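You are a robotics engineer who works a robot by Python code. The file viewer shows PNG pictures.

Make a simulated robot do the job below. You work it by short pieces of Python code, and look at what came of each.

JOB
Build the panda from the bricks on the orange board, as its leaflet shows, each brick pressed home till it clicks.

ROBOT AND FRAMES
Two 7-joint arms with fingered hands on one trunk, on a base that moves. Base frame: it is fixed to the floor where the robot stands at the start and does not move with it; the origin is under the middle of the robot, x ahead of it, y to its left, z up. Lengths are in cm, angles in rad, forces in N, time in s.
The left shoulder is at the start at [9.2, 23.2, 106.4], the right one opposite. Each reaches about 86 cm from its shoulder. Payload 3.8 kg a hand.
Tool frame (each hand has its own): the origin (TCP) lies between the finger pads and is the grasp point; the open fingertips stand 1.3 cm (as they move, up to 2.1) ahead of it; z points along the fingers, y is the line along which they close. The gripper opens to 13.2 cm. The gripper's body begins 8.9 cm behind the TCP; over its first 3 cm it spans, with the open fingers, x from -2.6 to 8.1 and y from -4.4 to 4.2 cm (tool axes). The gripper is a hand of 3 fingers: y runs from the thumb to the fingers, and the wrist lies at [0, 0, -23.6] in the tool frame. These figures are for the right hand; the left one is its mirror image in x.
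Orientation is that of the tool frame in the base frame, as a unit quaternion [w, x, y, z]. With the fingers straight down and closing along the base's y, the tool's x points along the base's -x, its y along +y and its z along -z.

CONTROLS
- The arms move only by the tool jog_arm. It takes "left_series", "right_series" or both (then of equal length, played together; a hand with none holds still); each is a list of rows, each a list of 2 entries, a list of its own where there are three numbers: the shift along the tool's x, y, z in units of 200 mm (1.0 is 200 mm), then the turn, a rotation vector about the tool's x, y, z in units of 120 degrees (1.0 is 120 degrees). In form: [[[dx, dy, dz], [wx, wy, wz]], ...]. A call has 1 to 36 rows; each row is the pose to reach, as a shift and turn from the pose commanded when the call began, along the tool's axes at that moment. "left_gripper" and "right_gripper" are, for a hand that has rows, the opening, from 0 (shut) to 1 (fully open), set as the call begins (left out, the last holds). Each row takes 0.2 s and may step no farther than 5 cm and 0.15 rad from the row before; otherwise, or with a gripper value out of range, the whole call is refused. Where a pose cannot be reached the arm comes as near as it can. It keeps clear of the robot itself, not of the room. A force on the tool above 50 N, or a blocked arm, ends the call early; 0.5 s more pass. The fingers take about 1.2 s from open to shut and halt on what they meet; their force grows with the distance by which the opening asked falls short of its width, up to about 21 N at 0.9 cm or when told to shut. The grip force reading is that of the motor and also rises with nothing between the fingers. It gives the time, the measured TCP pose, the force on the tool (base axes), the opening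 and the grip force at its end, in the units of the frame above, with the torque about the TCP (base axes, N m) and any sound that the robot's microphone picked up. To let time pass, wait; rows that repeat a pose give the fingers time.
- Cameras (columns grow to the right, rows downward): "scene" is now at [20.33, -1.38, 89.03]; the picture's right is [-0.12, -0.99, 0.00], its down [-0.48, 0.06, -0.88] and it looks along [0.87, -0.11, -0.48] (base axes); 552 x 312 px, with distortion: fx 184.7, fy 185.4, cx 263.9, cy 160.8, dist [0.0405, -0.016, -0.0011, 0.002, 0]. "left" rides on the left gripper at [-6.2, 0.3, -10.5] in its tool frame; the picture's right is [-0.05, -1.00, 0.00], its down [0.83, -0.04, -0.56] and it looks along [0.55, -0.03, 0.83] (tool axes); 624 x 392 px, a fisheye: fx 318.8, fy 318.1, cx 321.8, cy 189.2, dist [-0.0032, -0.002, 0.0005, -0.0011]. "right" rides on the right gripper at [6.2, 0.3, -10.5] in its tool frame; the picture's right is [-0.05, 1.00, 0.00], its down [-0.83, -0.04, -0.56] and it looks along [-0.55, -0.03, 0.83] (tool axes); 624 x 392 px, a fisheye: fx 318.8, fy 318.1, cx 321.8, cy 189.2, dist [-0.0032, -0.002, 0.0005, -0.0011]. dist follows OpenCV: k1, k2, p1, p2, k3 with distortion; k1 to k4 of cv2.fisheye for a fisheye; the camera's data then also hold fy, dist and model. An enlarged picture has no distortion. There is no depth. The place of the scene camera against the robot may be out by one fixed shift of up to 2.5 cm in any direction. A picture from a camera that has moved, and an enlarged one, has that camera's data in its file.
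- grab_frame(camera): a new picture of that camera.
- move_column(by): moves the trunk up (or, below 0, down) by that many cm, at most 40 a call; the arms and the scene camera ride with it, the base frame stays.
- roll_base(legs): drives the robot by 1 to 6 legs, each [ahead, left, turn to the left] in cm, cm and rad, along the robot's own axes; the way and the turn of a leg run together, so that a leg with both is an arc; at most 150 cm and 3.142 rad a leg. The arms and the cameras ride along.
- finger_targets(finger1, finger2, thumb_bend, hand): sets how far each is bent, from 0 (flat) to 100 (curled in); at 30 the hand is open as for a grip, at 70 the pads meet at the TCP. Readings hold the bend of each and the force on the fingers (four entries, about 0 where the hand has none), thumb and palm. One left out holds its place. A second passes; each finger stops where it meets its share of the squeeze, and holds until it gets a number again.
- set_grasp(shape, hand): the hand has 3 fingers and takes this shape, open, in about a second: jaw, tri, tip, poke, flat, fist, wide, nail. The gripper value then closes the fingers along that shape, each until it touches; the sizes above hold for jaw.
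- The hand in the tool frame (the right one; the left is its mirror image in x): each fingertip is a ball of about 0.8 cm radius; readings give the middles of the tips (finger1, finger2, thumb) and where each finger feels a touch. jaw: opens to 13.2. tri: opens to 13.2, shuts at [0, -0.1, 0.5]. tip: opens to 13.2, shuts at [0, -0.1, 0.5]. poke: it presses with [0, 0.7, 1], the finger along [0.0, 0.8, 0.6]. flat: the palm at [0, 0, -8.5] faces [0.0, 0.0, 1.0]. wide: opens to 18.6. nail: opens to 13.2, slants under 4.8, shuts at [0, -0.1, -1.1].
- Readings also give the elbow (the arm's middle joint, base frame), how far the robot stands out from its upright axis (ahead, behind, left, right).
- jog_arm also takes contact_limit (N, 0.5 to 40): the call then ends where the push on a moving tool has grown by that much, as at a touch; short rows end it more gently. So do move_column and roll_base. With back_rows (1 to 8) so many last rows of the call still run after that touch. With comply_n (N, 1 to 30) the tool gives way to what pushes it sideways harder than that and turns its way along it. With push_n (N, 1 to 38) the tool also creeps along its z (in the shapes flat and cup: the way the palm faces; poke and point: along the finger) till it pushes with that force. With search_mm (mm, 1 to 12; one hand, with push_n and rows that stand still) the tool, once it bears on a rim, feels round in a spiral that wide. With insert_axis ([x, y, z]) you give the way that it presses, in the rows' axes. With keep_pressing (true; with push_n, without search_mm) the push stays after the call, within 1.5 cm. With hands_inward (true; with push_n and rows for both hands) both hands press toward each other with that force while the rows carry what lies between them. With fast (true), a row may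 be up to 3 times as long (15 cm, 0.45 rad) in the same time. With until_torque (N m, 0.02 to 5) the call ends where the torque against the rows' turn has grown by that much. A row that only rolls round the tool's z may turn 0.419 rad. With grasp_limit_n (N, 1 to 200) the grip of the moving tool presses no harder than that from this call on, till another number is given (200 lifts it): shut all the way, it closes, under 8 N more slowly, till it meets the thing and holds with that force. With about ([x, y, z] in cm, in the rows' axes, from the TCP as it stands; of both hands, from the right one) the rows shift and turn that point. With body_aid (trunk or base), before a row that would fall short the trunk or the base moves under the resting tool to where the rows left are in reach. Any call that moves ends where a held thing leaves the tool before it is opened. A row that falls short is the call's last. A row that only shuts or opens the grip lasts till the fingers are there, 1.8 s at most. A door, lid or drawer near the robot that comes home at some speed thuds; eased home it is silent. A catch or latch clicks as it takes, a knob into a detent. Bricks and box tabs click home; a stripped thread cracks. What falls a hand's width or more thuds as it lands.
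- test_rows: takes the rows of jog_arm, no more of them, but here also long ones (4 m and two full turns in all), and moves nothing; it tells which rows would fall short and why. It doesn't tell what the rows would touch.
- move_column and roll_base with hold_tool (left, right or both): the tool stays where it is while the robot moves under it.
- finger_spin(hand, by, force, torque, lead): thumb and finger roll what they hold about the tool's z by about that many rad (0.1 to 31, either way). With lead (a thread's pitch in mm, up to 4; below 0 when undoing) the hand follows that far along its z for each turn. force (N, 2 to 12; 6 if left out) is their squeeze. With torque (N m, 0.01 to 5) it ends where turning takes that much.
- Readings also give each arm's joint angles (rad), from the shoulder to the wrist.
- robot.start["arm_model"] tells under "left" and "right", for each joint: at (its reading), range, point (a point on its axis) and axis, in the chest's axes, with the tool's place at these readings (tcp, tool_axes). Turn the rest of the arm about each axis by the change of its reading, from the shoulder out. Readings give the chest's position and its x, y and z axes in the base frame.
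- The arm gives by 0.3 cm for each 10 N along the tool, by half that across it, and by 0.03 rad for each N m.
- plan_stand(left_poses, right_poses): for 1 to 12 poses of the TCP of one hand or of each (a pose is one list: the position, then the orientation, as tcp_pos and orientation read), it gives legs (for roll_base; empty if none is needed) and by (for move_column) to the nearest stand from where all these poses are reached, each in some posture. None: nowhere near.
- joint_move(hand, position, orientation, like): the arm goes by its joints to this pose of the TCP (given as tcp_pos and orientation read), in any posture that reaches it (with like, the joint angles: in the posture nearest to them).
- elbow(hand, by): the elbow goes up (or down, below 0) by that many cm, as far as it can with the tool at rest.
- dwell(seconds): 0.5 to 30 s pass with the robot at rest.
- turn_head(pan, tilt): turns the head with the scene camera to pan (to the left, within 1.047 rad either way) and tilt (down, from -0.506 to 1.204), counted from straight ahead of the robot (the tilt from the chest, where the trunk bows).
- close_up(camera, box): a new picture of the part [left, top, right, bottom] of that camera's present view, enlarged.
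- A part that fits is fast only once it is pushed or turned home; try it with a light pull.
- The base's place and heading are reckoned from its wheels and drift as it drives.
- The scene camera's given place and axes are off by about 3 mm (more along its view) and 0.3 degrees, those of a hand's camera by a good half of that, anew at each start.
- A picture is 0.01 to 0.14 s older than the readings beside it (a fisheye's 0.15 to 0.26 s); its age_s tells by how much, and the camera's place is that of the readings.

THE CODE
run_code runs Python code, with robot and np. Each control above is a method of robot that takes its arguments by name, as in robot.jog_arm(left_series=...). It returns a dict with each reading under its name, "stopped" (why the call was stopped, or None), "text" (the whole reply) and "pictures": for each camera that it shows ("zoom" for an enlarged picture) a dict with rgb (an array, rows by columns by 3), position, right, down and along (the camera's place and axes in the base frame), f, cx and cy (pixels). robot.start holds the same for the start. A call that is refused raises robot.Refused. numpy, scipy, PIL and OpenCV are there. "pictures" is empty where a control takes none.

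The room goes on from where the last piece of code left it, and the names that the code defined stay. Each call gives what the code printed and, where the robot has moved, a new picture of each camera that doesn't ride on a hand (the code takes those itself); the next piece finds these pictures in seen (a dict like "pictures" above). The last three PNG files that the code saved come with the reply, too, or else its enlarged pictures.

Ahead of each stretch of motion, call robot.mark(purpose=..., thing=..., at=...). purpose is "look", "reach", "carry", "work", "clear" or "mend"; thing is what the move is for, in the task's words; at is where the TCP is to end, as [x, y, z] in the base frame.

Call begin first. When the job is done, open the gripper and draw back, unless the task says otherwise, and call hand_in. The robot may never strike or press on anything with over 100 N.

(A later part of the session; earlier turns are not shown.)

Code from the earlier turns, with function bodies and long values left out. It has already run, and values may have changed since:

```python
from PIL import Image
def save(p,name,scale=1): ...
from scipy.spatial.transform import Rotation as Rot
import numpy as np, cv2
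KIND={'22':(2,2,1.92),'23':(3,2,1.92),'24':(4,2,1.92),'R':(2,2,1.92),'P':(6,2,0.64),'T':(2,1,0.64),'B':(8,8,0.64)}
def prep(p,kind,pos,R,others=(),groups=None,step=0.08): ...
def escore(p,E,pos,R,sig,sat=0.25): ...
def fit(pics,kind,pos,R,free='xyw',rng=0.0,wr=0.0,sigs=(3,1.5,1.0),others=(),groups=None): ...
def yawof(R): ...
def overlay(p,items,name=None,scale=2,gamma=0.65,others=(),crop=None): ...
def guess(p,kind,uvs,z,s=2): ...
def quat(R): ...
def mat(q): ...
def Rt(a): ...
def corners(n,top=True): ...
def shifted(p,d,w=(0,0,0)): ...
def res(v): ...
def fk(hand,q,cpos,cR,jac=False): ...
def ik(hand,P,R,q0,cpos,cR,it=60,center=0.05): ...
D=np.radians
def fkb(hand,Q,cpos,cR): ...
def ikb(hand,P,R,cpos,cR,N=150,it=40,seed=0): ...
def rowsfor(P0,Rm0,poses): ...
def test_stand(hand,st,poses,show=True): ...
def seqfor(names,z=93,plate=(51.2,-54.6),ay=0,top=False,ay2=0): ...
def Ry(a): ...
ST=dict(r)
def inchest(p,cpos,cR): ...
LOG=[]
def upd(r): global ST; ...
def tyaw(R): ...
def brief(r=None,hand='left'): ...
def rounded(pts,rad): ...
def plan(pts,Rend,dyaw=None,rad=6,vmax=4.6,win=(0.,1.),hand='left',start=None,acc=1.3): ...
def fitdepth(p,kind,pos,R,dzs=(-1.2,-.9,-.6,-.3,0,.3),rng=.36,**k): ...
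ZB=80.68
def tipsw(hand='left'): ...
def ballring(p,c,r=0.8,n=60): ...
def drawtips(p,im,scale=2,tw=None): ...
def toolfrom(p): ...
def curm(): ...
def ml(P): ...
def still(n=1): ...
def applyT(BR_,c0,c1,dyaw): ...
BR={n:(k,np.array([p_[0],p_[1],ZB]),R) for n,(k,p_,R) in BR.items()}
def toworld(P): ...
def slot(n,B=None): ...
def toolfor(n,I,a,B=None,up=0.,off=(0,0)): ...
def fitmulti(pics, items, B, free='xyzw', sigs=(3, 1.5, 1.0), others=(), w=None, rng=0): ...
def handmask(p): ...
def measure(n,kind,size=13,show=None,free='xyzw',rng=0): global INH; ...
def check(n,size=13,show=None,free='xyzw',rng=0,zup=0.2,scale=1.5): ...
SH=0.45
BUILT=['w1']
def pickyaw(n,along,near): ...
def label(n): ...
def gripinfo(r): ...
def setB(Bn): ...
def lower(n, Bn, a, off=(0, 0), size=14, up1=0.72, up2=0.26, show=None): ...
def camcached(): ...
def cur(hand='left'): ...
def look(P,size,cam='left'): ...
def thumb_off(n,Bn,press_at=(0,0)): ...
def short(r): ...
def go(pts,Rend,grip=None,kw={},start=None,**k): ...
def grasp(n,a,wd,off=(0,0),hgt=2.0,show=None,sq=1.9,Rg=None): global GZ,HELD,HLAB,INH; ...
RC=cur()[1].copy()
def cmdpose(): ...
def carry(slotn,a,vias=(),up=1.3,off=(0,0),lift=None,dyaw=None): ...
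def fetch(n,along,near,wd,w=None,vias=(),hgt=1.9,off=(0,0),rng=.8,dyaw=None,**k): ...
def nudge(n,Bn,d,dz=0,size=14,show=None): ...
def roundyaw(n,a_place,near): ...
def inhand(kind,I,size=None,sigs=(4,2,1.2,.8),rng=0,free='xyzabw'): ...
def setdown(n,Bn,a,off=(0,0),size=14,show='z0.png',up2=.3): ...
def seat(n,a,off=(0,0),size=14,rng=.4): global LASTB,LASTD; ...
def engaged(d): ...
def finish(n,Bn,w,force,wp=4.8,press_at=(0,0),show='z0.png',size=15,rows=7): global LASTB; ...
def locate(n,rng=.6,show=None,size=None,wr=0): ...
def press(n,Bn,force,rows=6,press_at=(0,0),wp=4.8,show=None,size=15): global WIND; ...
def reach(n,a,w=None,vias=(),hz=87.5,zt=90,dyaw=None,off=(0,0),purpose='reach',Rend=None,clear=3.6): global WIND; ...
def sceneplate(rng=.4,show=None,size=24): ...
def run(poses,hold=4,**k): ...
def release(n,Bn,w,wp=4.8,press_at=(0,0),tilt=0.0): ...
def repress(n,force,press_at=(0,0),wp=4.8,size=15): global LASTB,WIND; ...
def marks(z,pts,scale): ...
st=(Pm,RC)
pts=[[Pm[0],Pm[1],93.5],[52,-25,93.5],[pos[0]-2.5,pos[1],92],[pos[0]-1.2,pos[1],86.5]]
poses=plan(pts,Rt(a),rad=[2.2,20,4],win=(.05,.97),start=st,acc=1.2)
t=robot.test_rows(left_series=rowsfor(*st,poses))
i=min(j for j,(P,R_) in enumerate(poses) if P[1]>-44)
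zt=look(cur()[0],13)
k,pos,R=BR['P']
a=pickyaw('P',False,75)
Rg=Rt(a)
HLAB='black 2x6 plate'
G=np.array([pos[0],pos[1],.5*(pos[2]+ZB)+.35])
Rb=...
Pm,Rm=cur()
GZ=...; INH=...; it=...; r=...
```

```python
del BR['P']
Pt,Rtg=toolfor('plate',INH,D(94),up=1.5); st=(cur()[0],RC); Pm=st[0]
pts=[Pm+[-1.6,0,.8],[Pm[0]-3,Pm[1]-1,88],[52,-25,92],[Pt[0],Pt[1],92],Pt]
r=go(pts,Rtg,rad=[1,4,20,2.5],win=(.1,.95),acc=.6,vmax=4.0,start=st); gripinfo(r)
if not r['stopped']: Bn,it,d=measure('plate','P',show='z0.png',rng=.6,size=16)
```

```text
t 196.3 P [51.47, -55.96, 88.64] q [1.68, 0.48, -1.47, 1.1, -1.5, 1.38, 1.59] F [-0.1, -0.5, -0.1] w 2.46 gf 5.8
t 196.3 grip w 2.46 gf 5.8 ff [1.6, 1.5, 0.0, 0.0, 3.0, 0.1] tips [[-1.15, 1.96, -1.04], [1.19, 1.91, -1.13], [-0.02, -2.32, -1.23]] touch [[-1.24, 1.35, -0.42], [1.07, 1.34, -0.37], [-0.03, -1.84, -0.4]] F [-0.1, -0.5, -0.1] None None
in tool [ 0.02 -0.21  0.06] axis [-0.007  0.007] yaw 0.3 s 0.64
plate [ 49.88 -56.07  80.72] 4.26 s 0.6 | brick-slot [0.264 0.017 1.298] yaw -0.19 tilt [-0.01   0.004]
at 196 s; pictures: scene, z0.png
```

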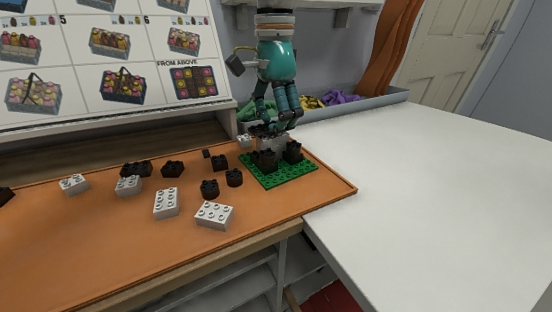

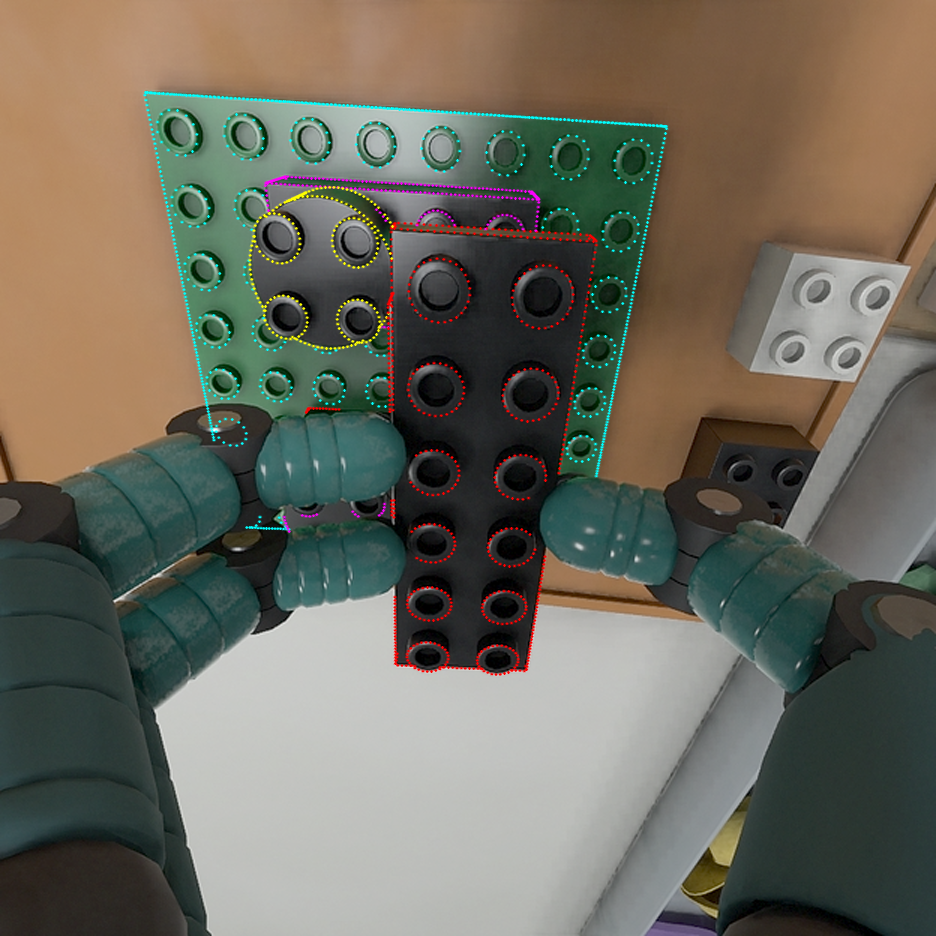

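```python
Bn,it,d=setdown('plate',Bn,94,size=16); LASTB=Bn
if not engaged(d) and d[2]<.7 and np.abs(d[:2]).max()<.4:
    Bn,it,d=nudge('plate',Bn,d,size=16,show='z0.png'); LASTB=Bn
print(engaged(d))
zs=look(slot('plate')[1],16,'scene'); save(zs,'z1.png',1.8)
```

```text
set down F [1.4, 0.1, 0.9]
in tool [ 0.02 -0.21  0.06] axis [-0.008  0.012] yaw 0.3 s 0.63
plate [ 49.85 -56.08  80.83] 4.32 s 0.6 | brick-slot [-0.038  0.004  0.419] yaw 0.2 tilt [-0.001 -0.003]
nudge F [0.7, 0.3, 4.1]
in tool [ 0.02 -0.21  0.04] axis [-0.009  0.017] yaw 0.3 s 0.64
plate [ 49.85 -56.08  80.84] 4.32 s 0.6 | brick-slot [-0.041 -0.045  0.405] yaw 0.18 tilt [-0.005 -0.001]
False
at 200 s; pictures: scene, z0.png, z1.png
```

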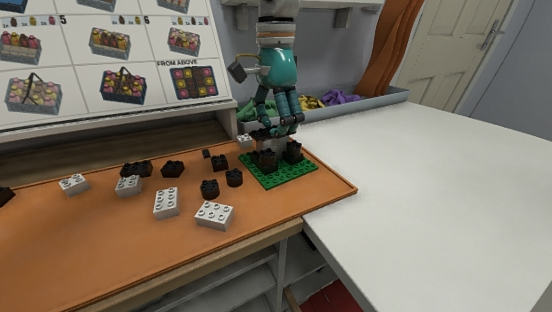

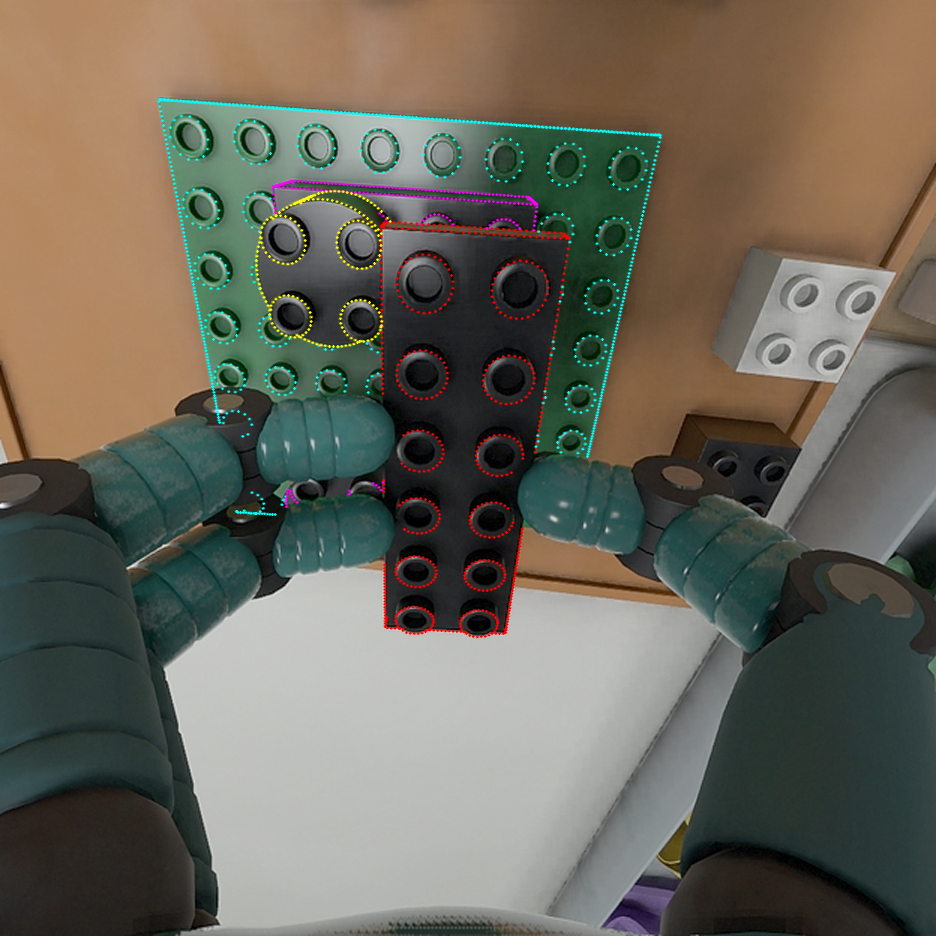

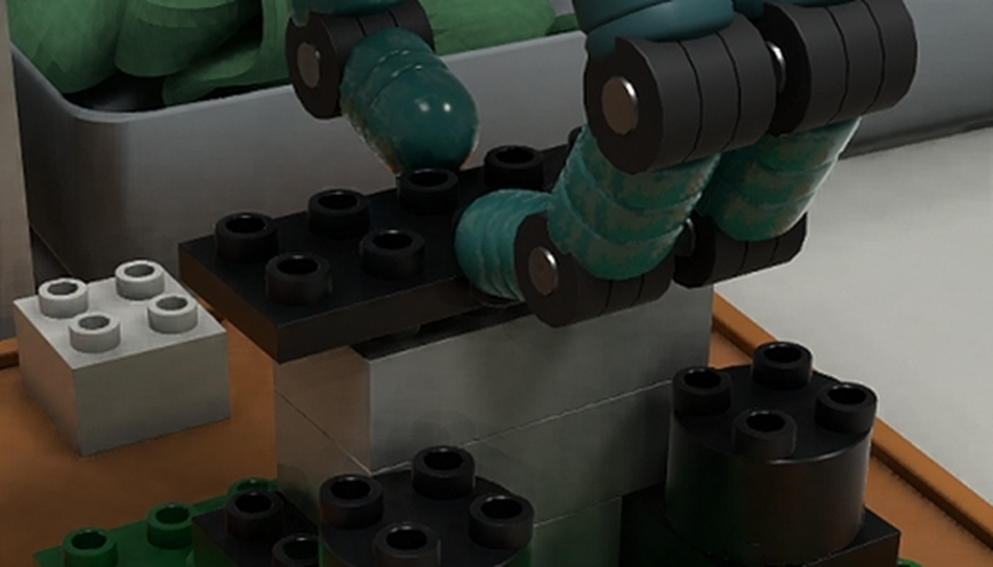

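```python
def rebase(p,Bp,B):
    # move the camera so that the plate pose Bp found in p becomes B
    dR=B[2]@Bp[2].T; q=dict(p); q['position']=dR@(np.asarray(p['position'])-Bp[1])+B[1]
    for k in('right','down','along'): q[k]=dR@np.asarray(p[k])
    return q
def both(n,it,Bn,size=16,show='z1.png'):
    k=it[0]; built=[m for m in BUILT if m!=n]
    zb=handmask(look(slot(n,Bn)[1]-[0,0,1],size)); B6,s1=fitmulti([zb],[Bn]+[slot(m,Bn) for m in built],Bn,others=[it],free='xyzabw',sigs=(2,1.2,.8))
    zh=handmask(look(it[1]+it[2][:,2]*KIND[k][2]*.8,KIND[k][0]*1.6+3.6))
    zs=handmask(look(slot(n,Bn)[1]-[0,0,1],20,'scene')); Bs,s2=fitmulti([zs],[B6]+[slot(m,B6) for m in built],B6,others=[it],rng=.5,free='xyzw',sigs=(3,1.5,.8))
    zs=rebase(zs,Bs,B6); oth=[slot(m,B6) for m in built]
    pb,Rb,s=fit([zh,zs],k,it[1],it[2],free='xyzabw',sigs=(1.5,1,.7),others=oth)
    k,ps,Rs=slot(n,B6); d=B6[2].T@(pb-ps); d1=B6[2].T@(it[1]-ps); yw=(yawof(Rb)-yawof(Rs)+np.pi/4)%(np.pi/2)-np.pi/4
    print('both: s',round(s1,2),round(s2,2),round(s,2),'hand only',np.round(d1,3),'| brick-slot',np.round(d,3),'yaw',round(np.degrees(yw),2),'tilt',np.round((B6[2].T@Rb)[:2,2],3),'base tilt',np.round(B6[2][:2,2],3))
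    if show: Image.fromarray(overlay(zs,[(k,pb,Rb)]+oth,scale=2)).save(show)
    return B6,(k,pb,Rb),d
B6,it2,d2=both('plate',it,Bn)
```

```text
both: s 0.59 0.44 0.51 hand only [-0.036 -0.02   0.428] | brick-slot [-0.049 -0.017  0.423] yaw 0.1 tilt [0.018 0.004] base tilt [-0.    -0.004]
at 200 s; pictures: z1.png
```

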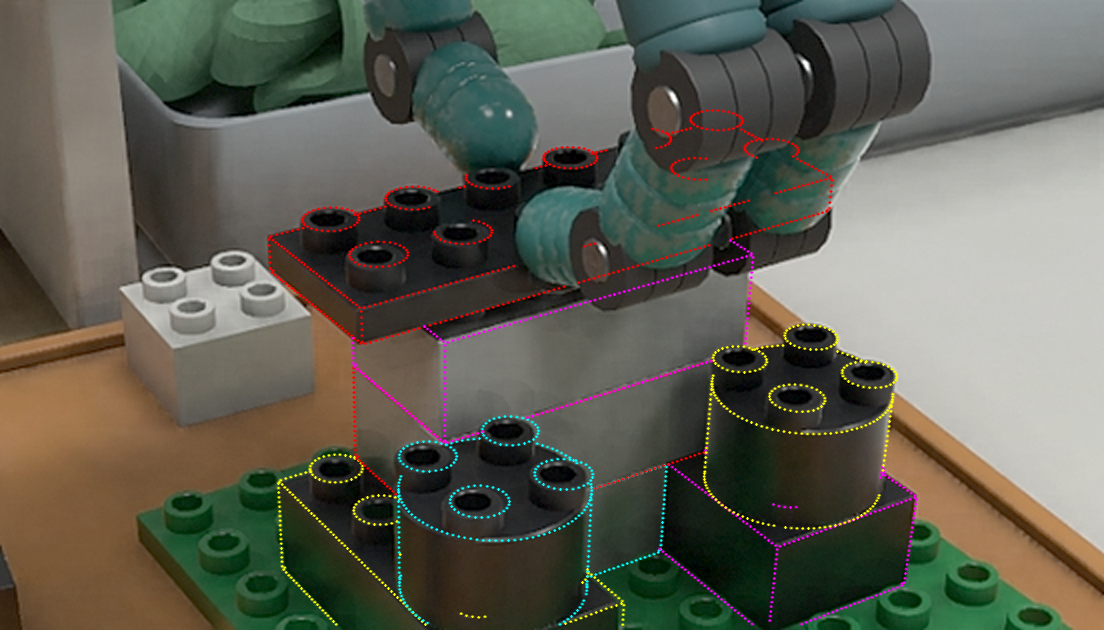

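```python
Pm,Rm=cur(); setB(B6); Bn=B6; k,ps,Rs=slot('plate',Bn); Rp=Rt(tyaw(Rm))
robot.mark(purpose='work',thing='press black 2x6 plate home',at=ml(ps+[-3.4,0,2.2]))
up=ps[2]+.3+1.09+1.3+1.0-Pm[2]
r=run([(Pm+[0.04,0,.08],Rm),(Pm+[0.04,0,.1],Rm),(Pm+[0.04,0,.15],Rm),(Pm+[0,0,.7],Rm),(Pm+[0,0,2],Rp),(Pm+[0,0,up],Rp)],grip=4.3/13.2,hold=0,grasp_limit_n=200); gripinfo(r)
r=upd(robot.set_grasp(shape='jaw',hand='left')); gripinfo(r)
Bn,it,d=check('plate',size=16,zup=.15,rng=.3,show='z0.png'); LASTB=Bn
```

```text
t 202.4 grip w 4.08 gf 0.0 ff [0.0, 0.0, 0.0, 0.0, 0.1, 0.1] tips [[-1.16, 2.9, -1.12], [1.21, 2.94, -1.14], [0.06, -3.08, -1.18]] touch None F [-0.1, -0.1, -0.4] None None
t 203.3 grip w 12.83 gf 0.0 ff [0.0, 0.1, 0.0, 0.1, 0.0, 0.1] tips [[-1.15, 7.32, 0.46], [1.23, 7.28, 0.44], [-0.01, -7.16, 0.46]] touch None F [0.7, 1.0, -0.8] None None
plate [ 49.74 -56.17  80.8 ] 4.07 s 0.6 | brick-slot [0.023 0.015 0.384] yaw -0.12 tilt [ 0.015 -0.003] s 0.61
at 203 s; pictures: scene, z0.png
```

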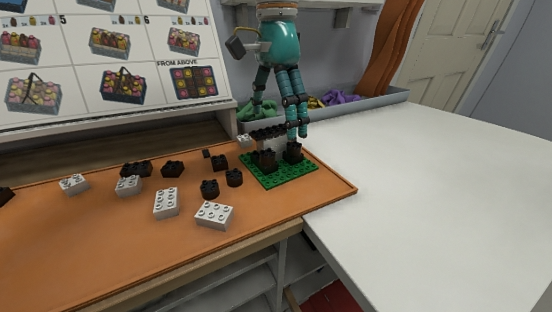

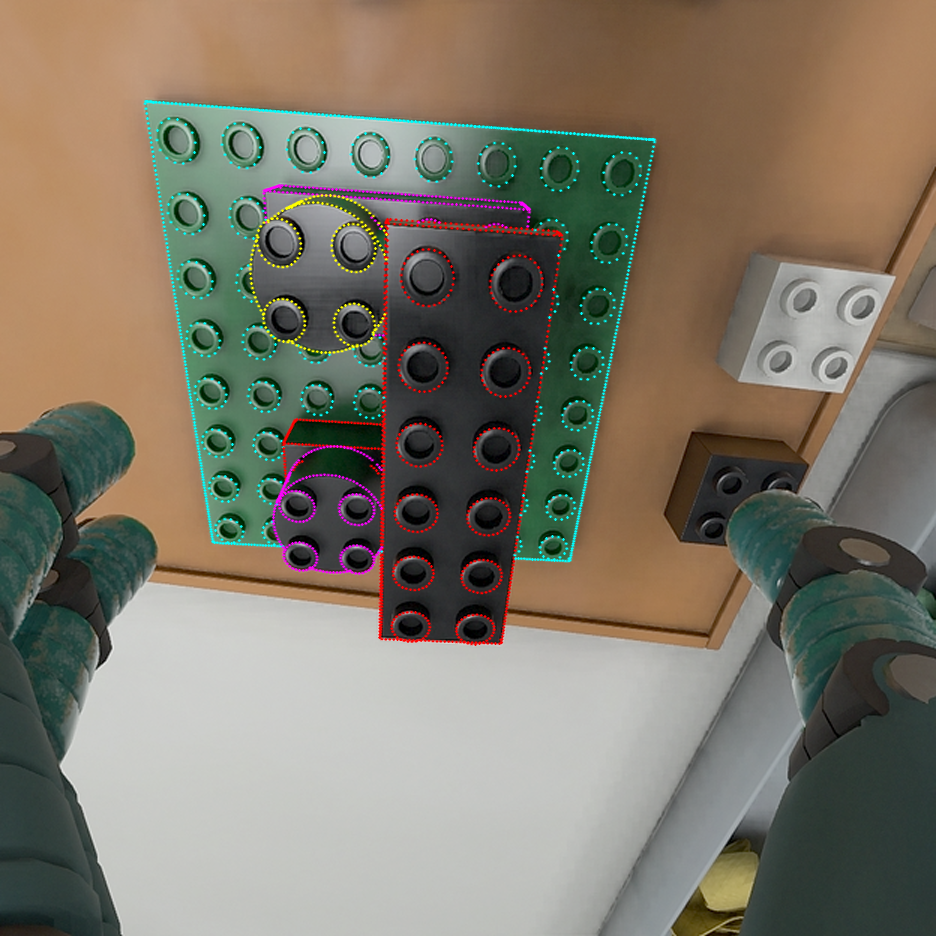

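```python
setB(LASTB); brief()
Bn,it,d=check('plate',size=18,zup=.15,rng=.3,show='z0.png')
save(robot.grab_frame(camera='left')['pictures']['left'],'z1.png',1.5)
save(look(slot('plate')[1]-[0,0,2],30,'scene'),'z2.png',2)
```

```text
t 203.3 P [ 51.01 -56.14  90.86] yaw 94.62 zax [-0.     0.003] F [0.7, 1.0, -0.8] T [-0.01, 0.02, 0.03] w 12.83 gf 0.0 q [1.71, 0.49, -1.45, 1.13, -1.48, 1.42, 1.61] el [46.92, -26.64, 119.04] ch [2.29, -29.14, 117.51]
   tips [[-1.15, 7.32, 0.46], [1.23, 7.28, 0.44], [-0.01, -7.16, 0.46]] ff [0.0, 0.1, 0.0, 0.1, 0.0, 0.1] stopped: None
   extra {'stops so far': 1}
plate [ 49.74 -56.17  80.81] 4.08 s 0.61 | brick-slot [0.023 0.014 0.382] yaw -0.14 tilt [ 0.015 -0.003] s 0.61
at 203 s; pictures: z0.png, z1.png, z2.png
```

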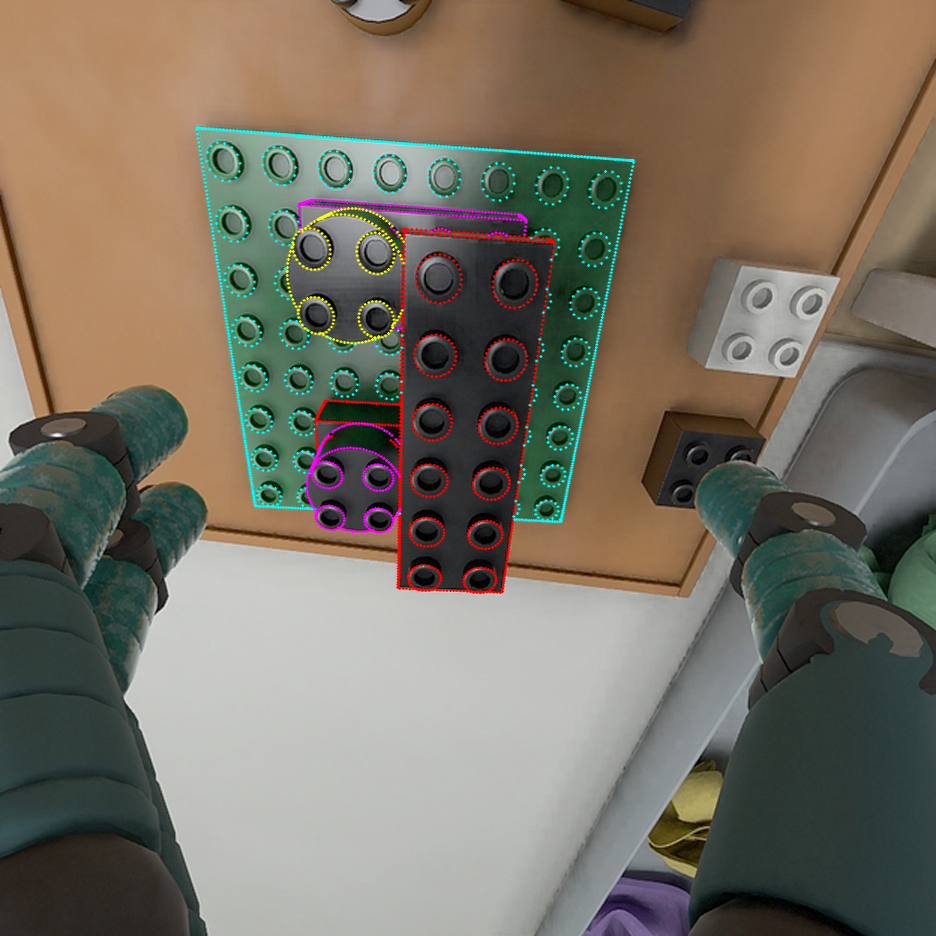

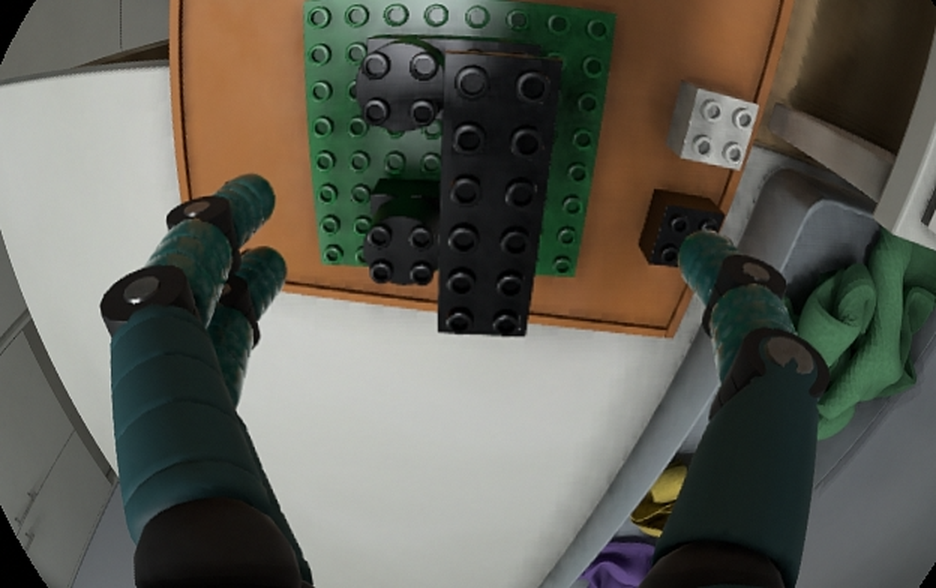

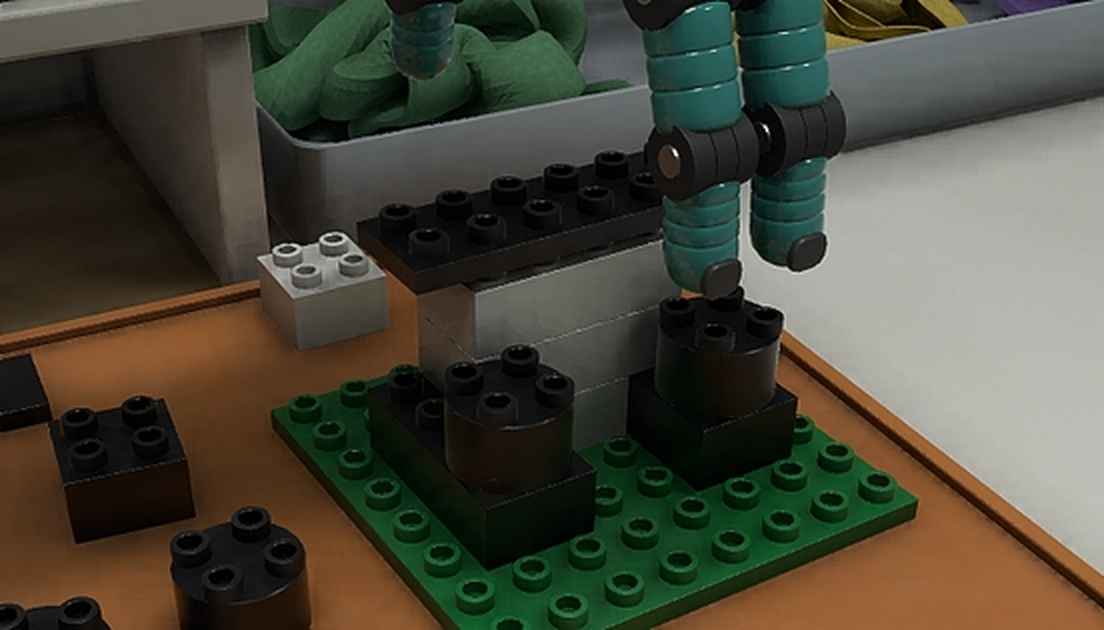

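```python
LASTB=Bn; setB(Bn)
Pm,Rm=cur(); k,ps,Rs=slot('plate',Bn); H=KIND[k][2]+SH
Rp=Rt(tyaw(Rm)); c=ps+[0,0,H+.3+.85+.45]; Pp=c-Rp@np.array([0,-3.45,.4])
print(Pm,Pp,SH)
robot.mark(purpose='work',thing='press black 2x6 plate home',at=ml(Pp-[0,0,1]))
poses=[(Pm+(Pp-Pm)*np.array([t,t,max(0,(t-.6)/.4)]),Rp) for t in (.1,.3,.55,.8,1)]
r=run(poses,grip=4.8/13.2); short(r)
Bn,it,d=check('plate',size=16,zup=.15,rng=.3,show='z0.png'); LASTB=Bn
if max(abs(d[0]),abs(d[1]))<.12 and d[2]<.45:
    r,(Bn,it,d)=press('plate',Bn,30,size=16); setB(Bn); LASTB=Bn
    save(look(slot('plate')[1]-[0,0,2],26,'scene'),'z2.png',2)
```

```text
[ 51.0815049  -56.09326861  90.80363406] [ 47.90226762 -56.33697457  90.29564532] 0.45
t 205.3 P [47.97, -56.25, 90.3] q [1.71, 0.5, -1.46, 1.23, -1.5, 1.4, 1.72] F [0.0, 0.0, 0.8] w 4.76 gf 0.1
plate [ 49.91 -56.21  80.71] 3.98 s 0.57 | brick-slot [ 0.029 -0.003  0.35 ] yaw -0.18 tilt [-0.001 -0.003] s 0.59
t 207.0 e [-0.05 -0.08  0.  ] heard click F [0.2, -2.1, 27.9] mean [0.57, -2.41, 25.57] ff [0.0, 0.0, 0.1, 0.1, 29.1, 0.1] touch [None, None, [-0.21, -3.51, 1.15]] None
plate [ 49.89 -56.24  80.79] 3.98 s 0.59 | brick-slot [ 0.016 -0.002  0.003] yaw -0.12 tilt [-0.     0.002] s 0.56
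at 207 s; pictures: scene, z0.png, z2.png
```

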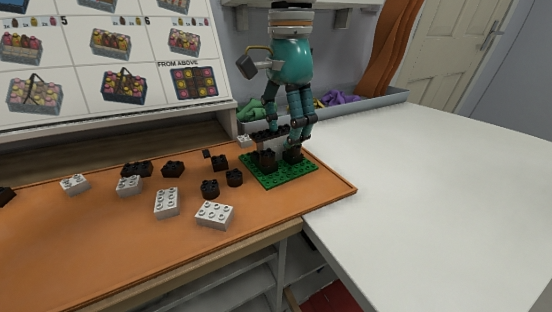

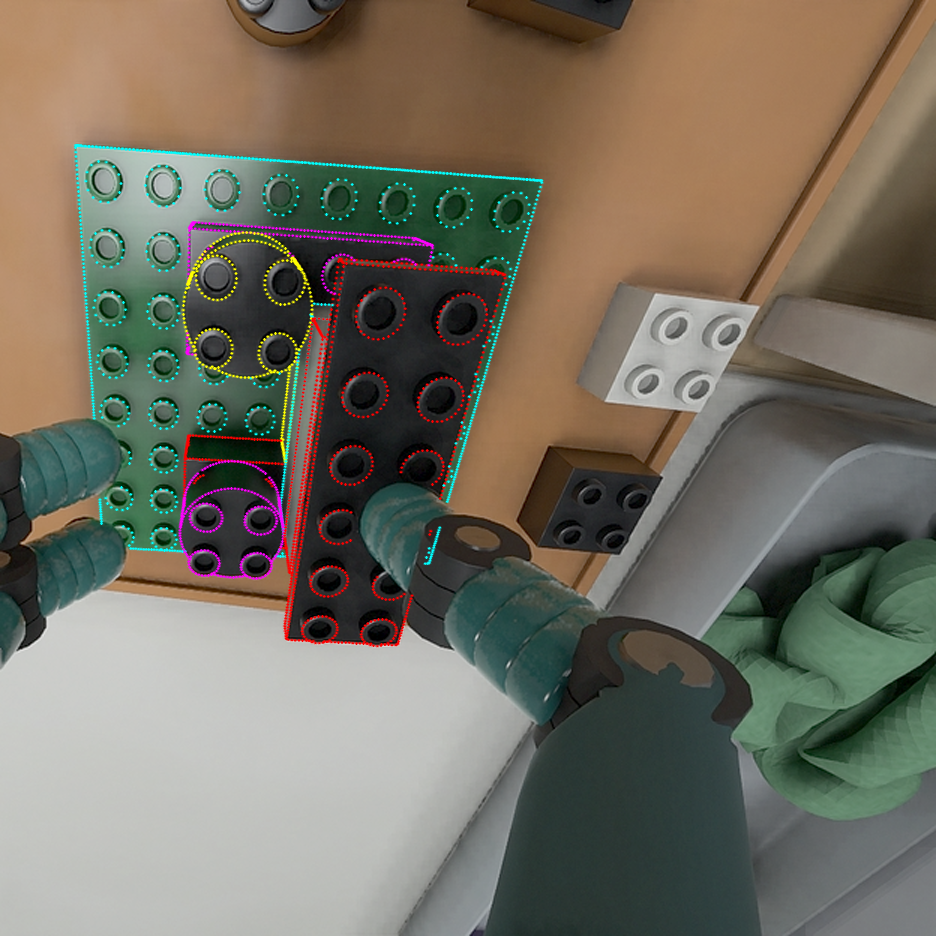

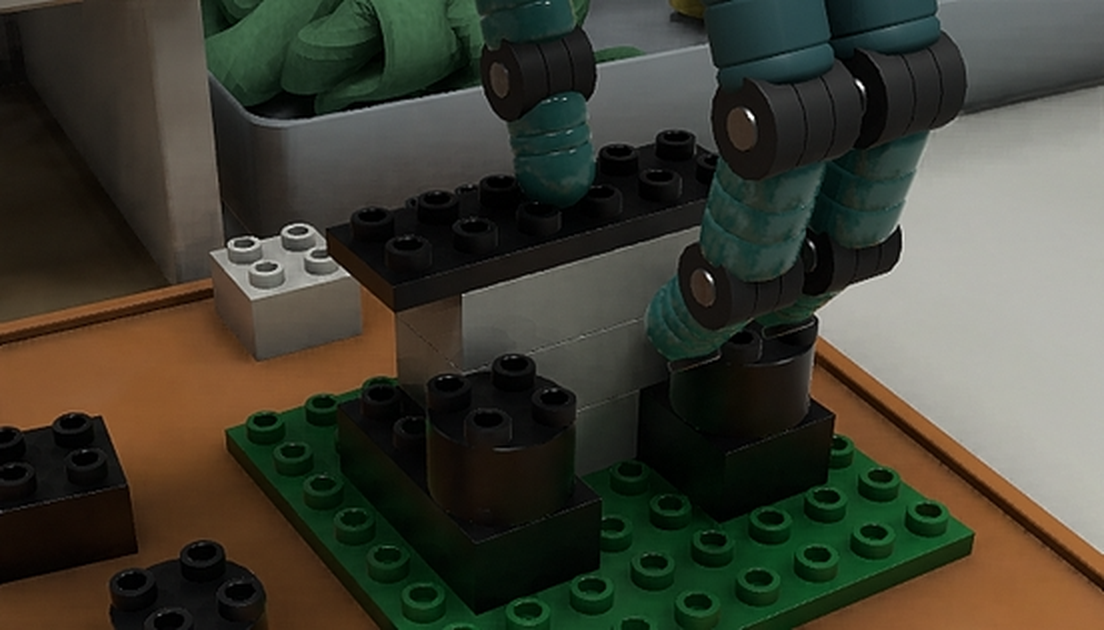

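```python
BUILT.append('plate')
print([ (j['range']) for j in robot.start['arm_model']['left']['joints']] if 'joints' in robot.start['arm_model']['left'] else robot.start['arm_model']['left'])
for n in ['K22c','W22d']: locate(n,rng=.4,show='z1.png' if n=='K22c' else 'z0.png')
Pm,Rm=cur()
def Ry(t): return Rot.from_rotvec([0,t,0]).as_matrix()
for n in ['K22c','W22d']:
  for a in (1,179):
    for lean in (0,3,5,8):
        Rg=Ry(-D(lean))@Rt(D(a)); G=BR[n][1]*[1,1,0]+[0,0,ZB+2.0]
        t=robot.test_rows(left_series=rowsfor(Pm,Rm,[(Pm+[0,0,5],Rm),(G+[0,0,6],Rg),(G,Rg)]))
        print(n,a,lean,np.round(Rg[:,2],2),t['text'][:230].replace('\n',' | '))
```

```text
{'at': [2.51834, 0.83811, -1.06151, 1.72718, -0.97354, 1.91201, 0.05986], 'range': [[-1.15192, 2.96706], [-0.40143, 2.56563], [-2.56563, 2.56563], [0.03491, 2.51327], [-2.86234, 2.86234], [-2.00713, 2.00713], [-3.00197, 3.00197]], 'point': [[2.0, 17.39, 0.0], [3.19, 23.2, 3.53], [8.04, 25.94, 11.44], [18.95, 29.66, 31.07], [18.34, 21.11, 36.16], [14.07, 2.07, 41.53], [16.74, 2.07, 36.72]], 'axis': [[0.0, -0.9553, -0.2955], [-0.812, -0.1725, 0.5576], [-0.5011, -0.2836, -0.8176], [0.8548, -0.3094, -0.4166], [0.2112, 0.9408, -0.2653], [0.8727, -0.0592, 0.4846], [-0.4855, -0.0003, 0.8742]], 'slides': [False, False, False, False, False, False, False], 'tcp': [25.54, 2.08, 20.87], 'tool_axes': [[-0.8742, -0.0006, -0.4855], [-0.0007, 1.0, -0.0001], [0.4855, 0.0003, -0.8742]]}
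K22c [ 61.34 -58.62  80.74] moved [0.06 0.   0.06] yaw 91.1 s 0.63
W22d [ 61.21 -53.19  80.75] moved [ 0.06 -0.01  0.07] yaw 91.3 s 0.53
K22c 1 0 [ 0.  0. -1.] left hand would fall short: row 2, 3 (row 2: the arm is stretched; short by 2.7 cm and 0.314 rad; the last pose is in reach with the trunk moved by -15.0 cm; with body_aid the robot looks for a place from which the rows are in rea
K22c 1 3 [ 0.05  0.   -1.  ] left hand would fall short: row 2, 3 (row 2: the arm is stretched; short by 2.0 cm and 0.227 rad; the last pose is in reach with the trunk moved by -15.0 cm; with body_aid the robot looks for a place from which the rows are in rea
K22c 1 5 [ 0.09  0.   -1.  ] left hand would fall short: row 2, 3 (row 2: the arm is stretched; short by 1.4 cm and 0.157 rad; the last pose is in reach with the trunk moved by -10.0 cm; with body_aid the robot looks for a place from which the rows are in rea
K22c 1 8 [ 0.14  0.   -0.99] left hand would fall short: row 3 (row 3: the arm is stretched; short by 5.4 cm and 0.0 rad; the last pose is in reach with the trunk moved by -10.0 cm; with body_aid the robot looks for a place from which the rows are in reach) | l
K22c 179 0 [ 0.  0. -1.] left hand would fall short: row 2, 3 (row 2: the arm is stretched; short by 2.8 cm and 0.279 rad; the last pose is in reach with the trunk moved by -15.0 cm; with body_aid the robot looks for a place from which the rows are in rea
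K22c 179 3 [ 0.05  0.   -1.  ] left hand would fall short: row 2, 3 (row 2: the arm is stretched; short by 1.8 cm and 0.175 rad; the last pose is in reach with the trunk moved by -15.0 cm; with body_aid the robot looks for a place from which the rows are in rea
K22c 179 5 [ 0.09  0.   -1.  ] left hand would fall short: row 2, 3 (row 2: the arm is stretched; short by 1.2 cm and 0.122 rad; the last pose is in reach with the trunk moved by -10.0 cm; with body_aid the robot looks for a place from which the rows are in rea
K22c 179 8 [ 0.14  0.   -0.99] left hand would fall short: row 3 (row 3: the arm is stretched; short by 6.0 cm and 0.0 rad; the last pose is in reach with the trunk moved by -10.0 cm; with body_aid the robot looks for a place from which the rows are in reach) | l
W22d 1 0 [ 0.  0. -1.] every row is in reach | left fingertips at the last pose, as now bent (base frame): [[61.9, -49.3, 80.4], [59.5, -49.4, 80.4], [60.8, -55.8, 80.6]]
W22d 1 3 [ 0.05  0.   -1.  ] every row is in reach | left fingertips at the last pose, as now bent (base frame): [[61.9, -49.3, 80.4], [59.5, -49.4, 80.4], [60.8, -55.8, 80.6]]
W22d 1 5 [ 0.09  0.   -1.  ] every row is in reach | left fingertips at the last pose, as now bent (base frame): [[61.9, -49.3, 80.5], [59.5, -49.4, 80.3], [60.8, -55.8, 80.6]]
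W22d 1 8 [ 0.14  0.   -0.99] every row is in reach | left fingertips at the last pose, as now bent (base frame): [[61.9, -49.3, 80.5], [59.5, -49.4, 80.3], [60.8, -55.8, 80.6]]
W22d 179 0 [ 0.  0. -1.] every row is in reach | left fingertips at the last pose, as now bent (base frame): [[59.5, -55.7, 80.4], [61.9, -55.8, 80.3], [60.8, -49.4, 80.6]]
W22d 179 3 [ 0.05  0.   -1.  ] every row is in reach | left fingertips at the last pose, as now bent (base frame): [[59.5, -55.7, 80.3], [61.9, -55.8, 80.4], [60.8, -49.4, 80.6]]
W22d 179 5 [ 0.09  0.   -1.  ] every row is in reach | left fingertips at the last pose, as now bent (base frame): [[59.5, -55.7, 80.3], [61.9, -55.8, 80.4], [60.8, -49.4, 80.6]]
W22d 179 8 [ 0.14  0.   -0.99] every row is in reach | left fingertips at the last pose, as now bent (base frame): [[59.6, -55.7, 80.2], [61.9, -55.8, 80.5], [60.8, -49.4, 80.6]]
at 207 s; pictures: scene, z1.png, z0.png
```

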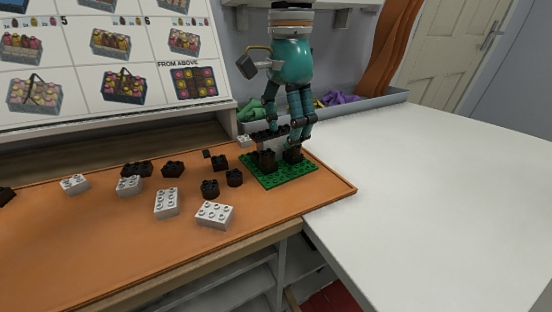

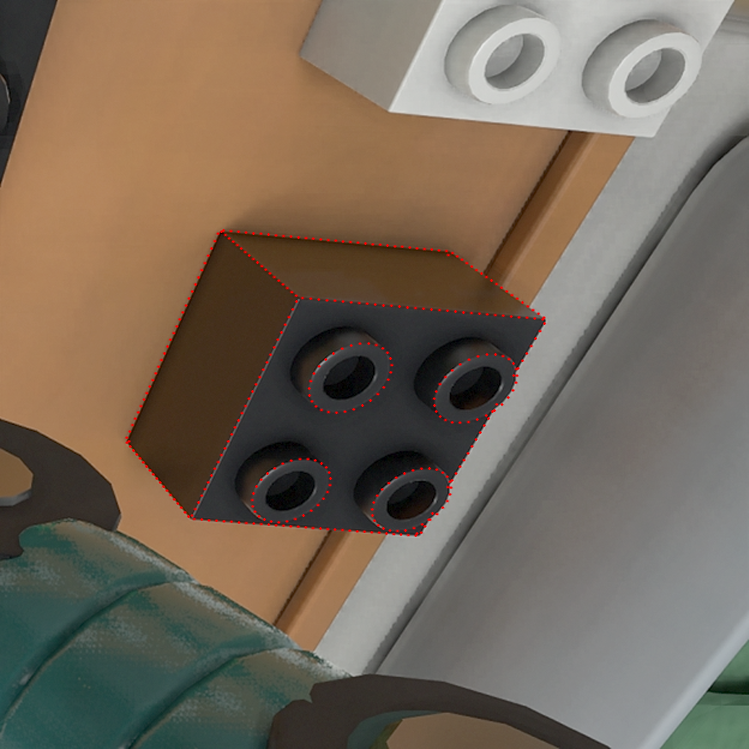

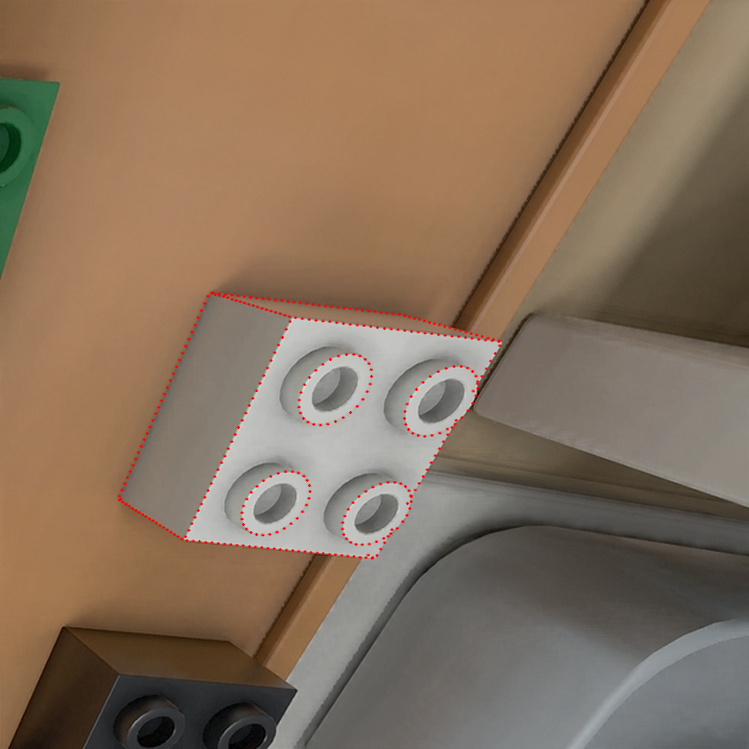

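```python
brief()
Pm,Rm=cur(); print(Pm)
print(robot.test_rows(left_series=still(1))['text'])
print([np.round(Pm+Rm@np.array(t),2) for t in ST['left_fingertips']])
def pose7(P,R):
    q=Rot.from_matrix(R).as_quat(); return [float(x) for x in list(P)+[q[3],q[0],q[1],q[2]]]
print(robot.plan_stand(left_poses=[pose7([61.34,-58.62,82.7],Rt(D(179)))])['text'])
for r_ in LOG[-8:]: print(r_['time_s'],r_['left_tcp_pos'],r_['left_contact_force'],r_['chest position'])
```

```text
t 207.0 P [ 47.9  -56.31  89.08] yaw 94.45 zax [ 0.039 -0.008] F [0.2, -2.1, 27.9] T [0.1, -1.0, -0.09] w 4.87 gf 0.0 q [1.7, 0.49, -1.48, 1.25, -1.54, 1.37, 1.74] el [46.97, -27.01, 118.17] ch [2.16, -28.95, 117.52]
   tips [[-1.13, 3.2, 0.47], [1.17, 3.17, 0.53], [-0.07, -3.22, 0.28]] ff [0.0, 0.0, 0.1, 0.1, 29.1, 0.1] stopped: None
   extra {'left_mean force': [0.57, -2.41, 25.57], 'left_touch': [None, None, [-0.21, -3.51, 1.15]], 'right_mean force': [-0.07, 0.08, 0.32], "left joints allow a turn about the tool's z of": [4.712, -1.222], 'heard': 'click', 'stops so far': 1}
[ 48.03911686 -56.3897184   88.97859274]
every row is in reach
left fingertips at the last pose, as now bent (base frame): [[44.5, -54.9, 87.1], [44.7, -57.3, 87.1], [51.0, -55.6, 87.3]]
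[array([ 44.78, -55.52,  88.38]), array([ 44.99, -57.81,  88.35]), array([ 51.25, -56.07,  88.81])]
legs: [[0.0, 7.5, 0.0], [0.0, 0.0, -0.524]]
by: -10.0
190.6 [57.8, 4.91, 82.68] [-0.5, -0.1, 1.0] [2.29, -29.14, 117.52]
196.3 [51.47, -55.96, 88.64] [-0.1, -0.5, -0.1] [2.29, -29.14, 117.51]
198.0 [51.25, -55.92, 87.74] [1.4, 0.1, 0.9] [2.3, -29.13, 117.51]
199.5 [51.25, -55.97, 87.71] [0.7, 0.3, 4.1] [2.27, -29.12, 117.51]
202.4 [51.01, -56.13, 90.88] [-0.1, -0.1, -0.4] [2.28, -29.14, 117.51]
203.3 [51.01, -56.14, 90.86] [0.7, 1.0, -0.8] [2.29, -29.14, 117.51]
205.3 [47.97, -56.25, 90.3] [0.0, 0.0, 0.8] [2.29, -29.14, 117.51]
207.0 [47.9, -56.31, 89.08] [0.2, -2.1, 27.9] [2.16, -28.95, 117.52]
at 207 s; pictures: scene
```

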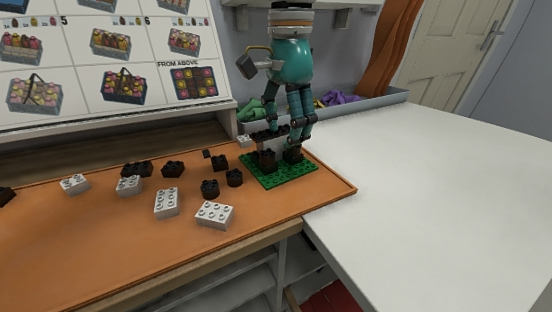

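```python
import re, ast
def cmdP():
    t=robot.test_rows(left_series=still(1))['text']; tips=np.array(ast.literal_eval(t.split('(base frame):')[1].split('\n')[0].strip()))
    return tips.mean(0)-RC@np.array(ST['left_fingertips']).mean(0)
Pc=cmdP(); print(Pc, np.round(RC,3))
for n in ['K22c']:
  for a in (1,179):
    for lean in (0,3,5,7,10):
        Rg=Ry(-D(lean))@Rt(D(a)); G=BR[n][1]*[1,1,0]+[0,0,ZB+2.0]
        t=robot.test_rows(left_series=rowsfor(Pc,RC,[(Pc+[0,0,6],RC),(G+[-3,0,8],Rg),(G+[0,0,4],Rg),(G,Rg)]))
        print(n,a,lean,np.round(Rg[:,2],2),t['text'][:200].replace('\n',' | '))
```

```text
[ 47.78018768 -55.85778233  87.59448961] [[ 0.081 -0.997  0.001]
 [-0.997 -0.081 -0.   ]
 [ 0.    -0.001 -1.   ]]
K22c 1 0 [ 0.  0. -1.] left hand would fall short: row 3, 4 (row 3: the arm is stretched; short by 4.5 cm and 0.0 rad; the last pose is in reach with the trunk moved by -15.0 cm; with body_aid the robot looks for a place fr
K22c 1 3 [ 0.05  0.   -1.  ] left hand would fall short: row 3, 4 (row 3: the arm is stretched; short by 2.5 cm and 0.0 rad; the last pose is in reach with the trunk moved by -15.0 cm; with body_aid the robot looks for a place fr
K22c 1 5 [ 0.09  0.   -1.  ] left hand would fall short: row 3, 4 (row 3: the arm is stretched; short by 1.6 cm and 0.0 rad; the last pose is in reach with the trunk moved by -10.0 cm; with body_aid the robot looks for a place fr
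K22c 1 7 [ 0.12  0.   -0.99] left hand would fall short: row 3, 4 (row 3: the arm is stretched; short by 0.5 cm and 0.0 rad; the last pose is in reach with the trunk moved by -10.0 cm; with body_aid the robot looks for a place fr
K22c 1 10 [ 0.17  0.   -0.98] every row is in reach | left fingertips at the last pose, as now bent (base frame): [[62.6, -55.4, 82.4], [60.2, -55.4, 82.0], [61.5, -61.8, 82.4]]
K22c 179 0 [ 0.  0. -1.] left hand would fall short: row 3, 4 (row 3: the arm is stretched; short by 4.5 cm and 0.0 rad; the last pose is in reach with the trunk moved by -15.0 cm; with body_aid the robot looks for a place fr
K22c 179 3 [ 0.05  0.   -1.  ] left hand would fall short: row 3, 4 (row 3: the arm is stretched; short by 2.8 cm and 0.0 rad; the last pose is in reach with the trunk moved by -15.0 cm; with body_aid the robot looks for a place fr
K22c 179 5 [ 0.09  0.   -1.  ] left hand would fall short: row 3, 4 (row 3: the arm is stretched; short by 1.7 cm and 0.0 rad; the last pose is in reach with the trunk moved by -10.0 cm; with body_aid the robot looks for a place fr
K22c 179 7 [ 0.12  0.   -0.99] left hand would fall short: row 3, 4 (row 3: the arm is stretched; short by 0.7 cm and 0.0 rad; the last pose is in reach with the trunk moved by -10.0 cm; with body_aid the robot looks for a place fr
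K22c 179 10 [ 0.17  0.   -0.98] left hand would fall short: row 4 (row 4: the arm is stretched; short by 1.0 cm and 0.0 rad; the last pose is in reach with the trunk moved by -10.0 cm; with body_aid the robot looks for a place from
at 207 s; pictures: scene
```

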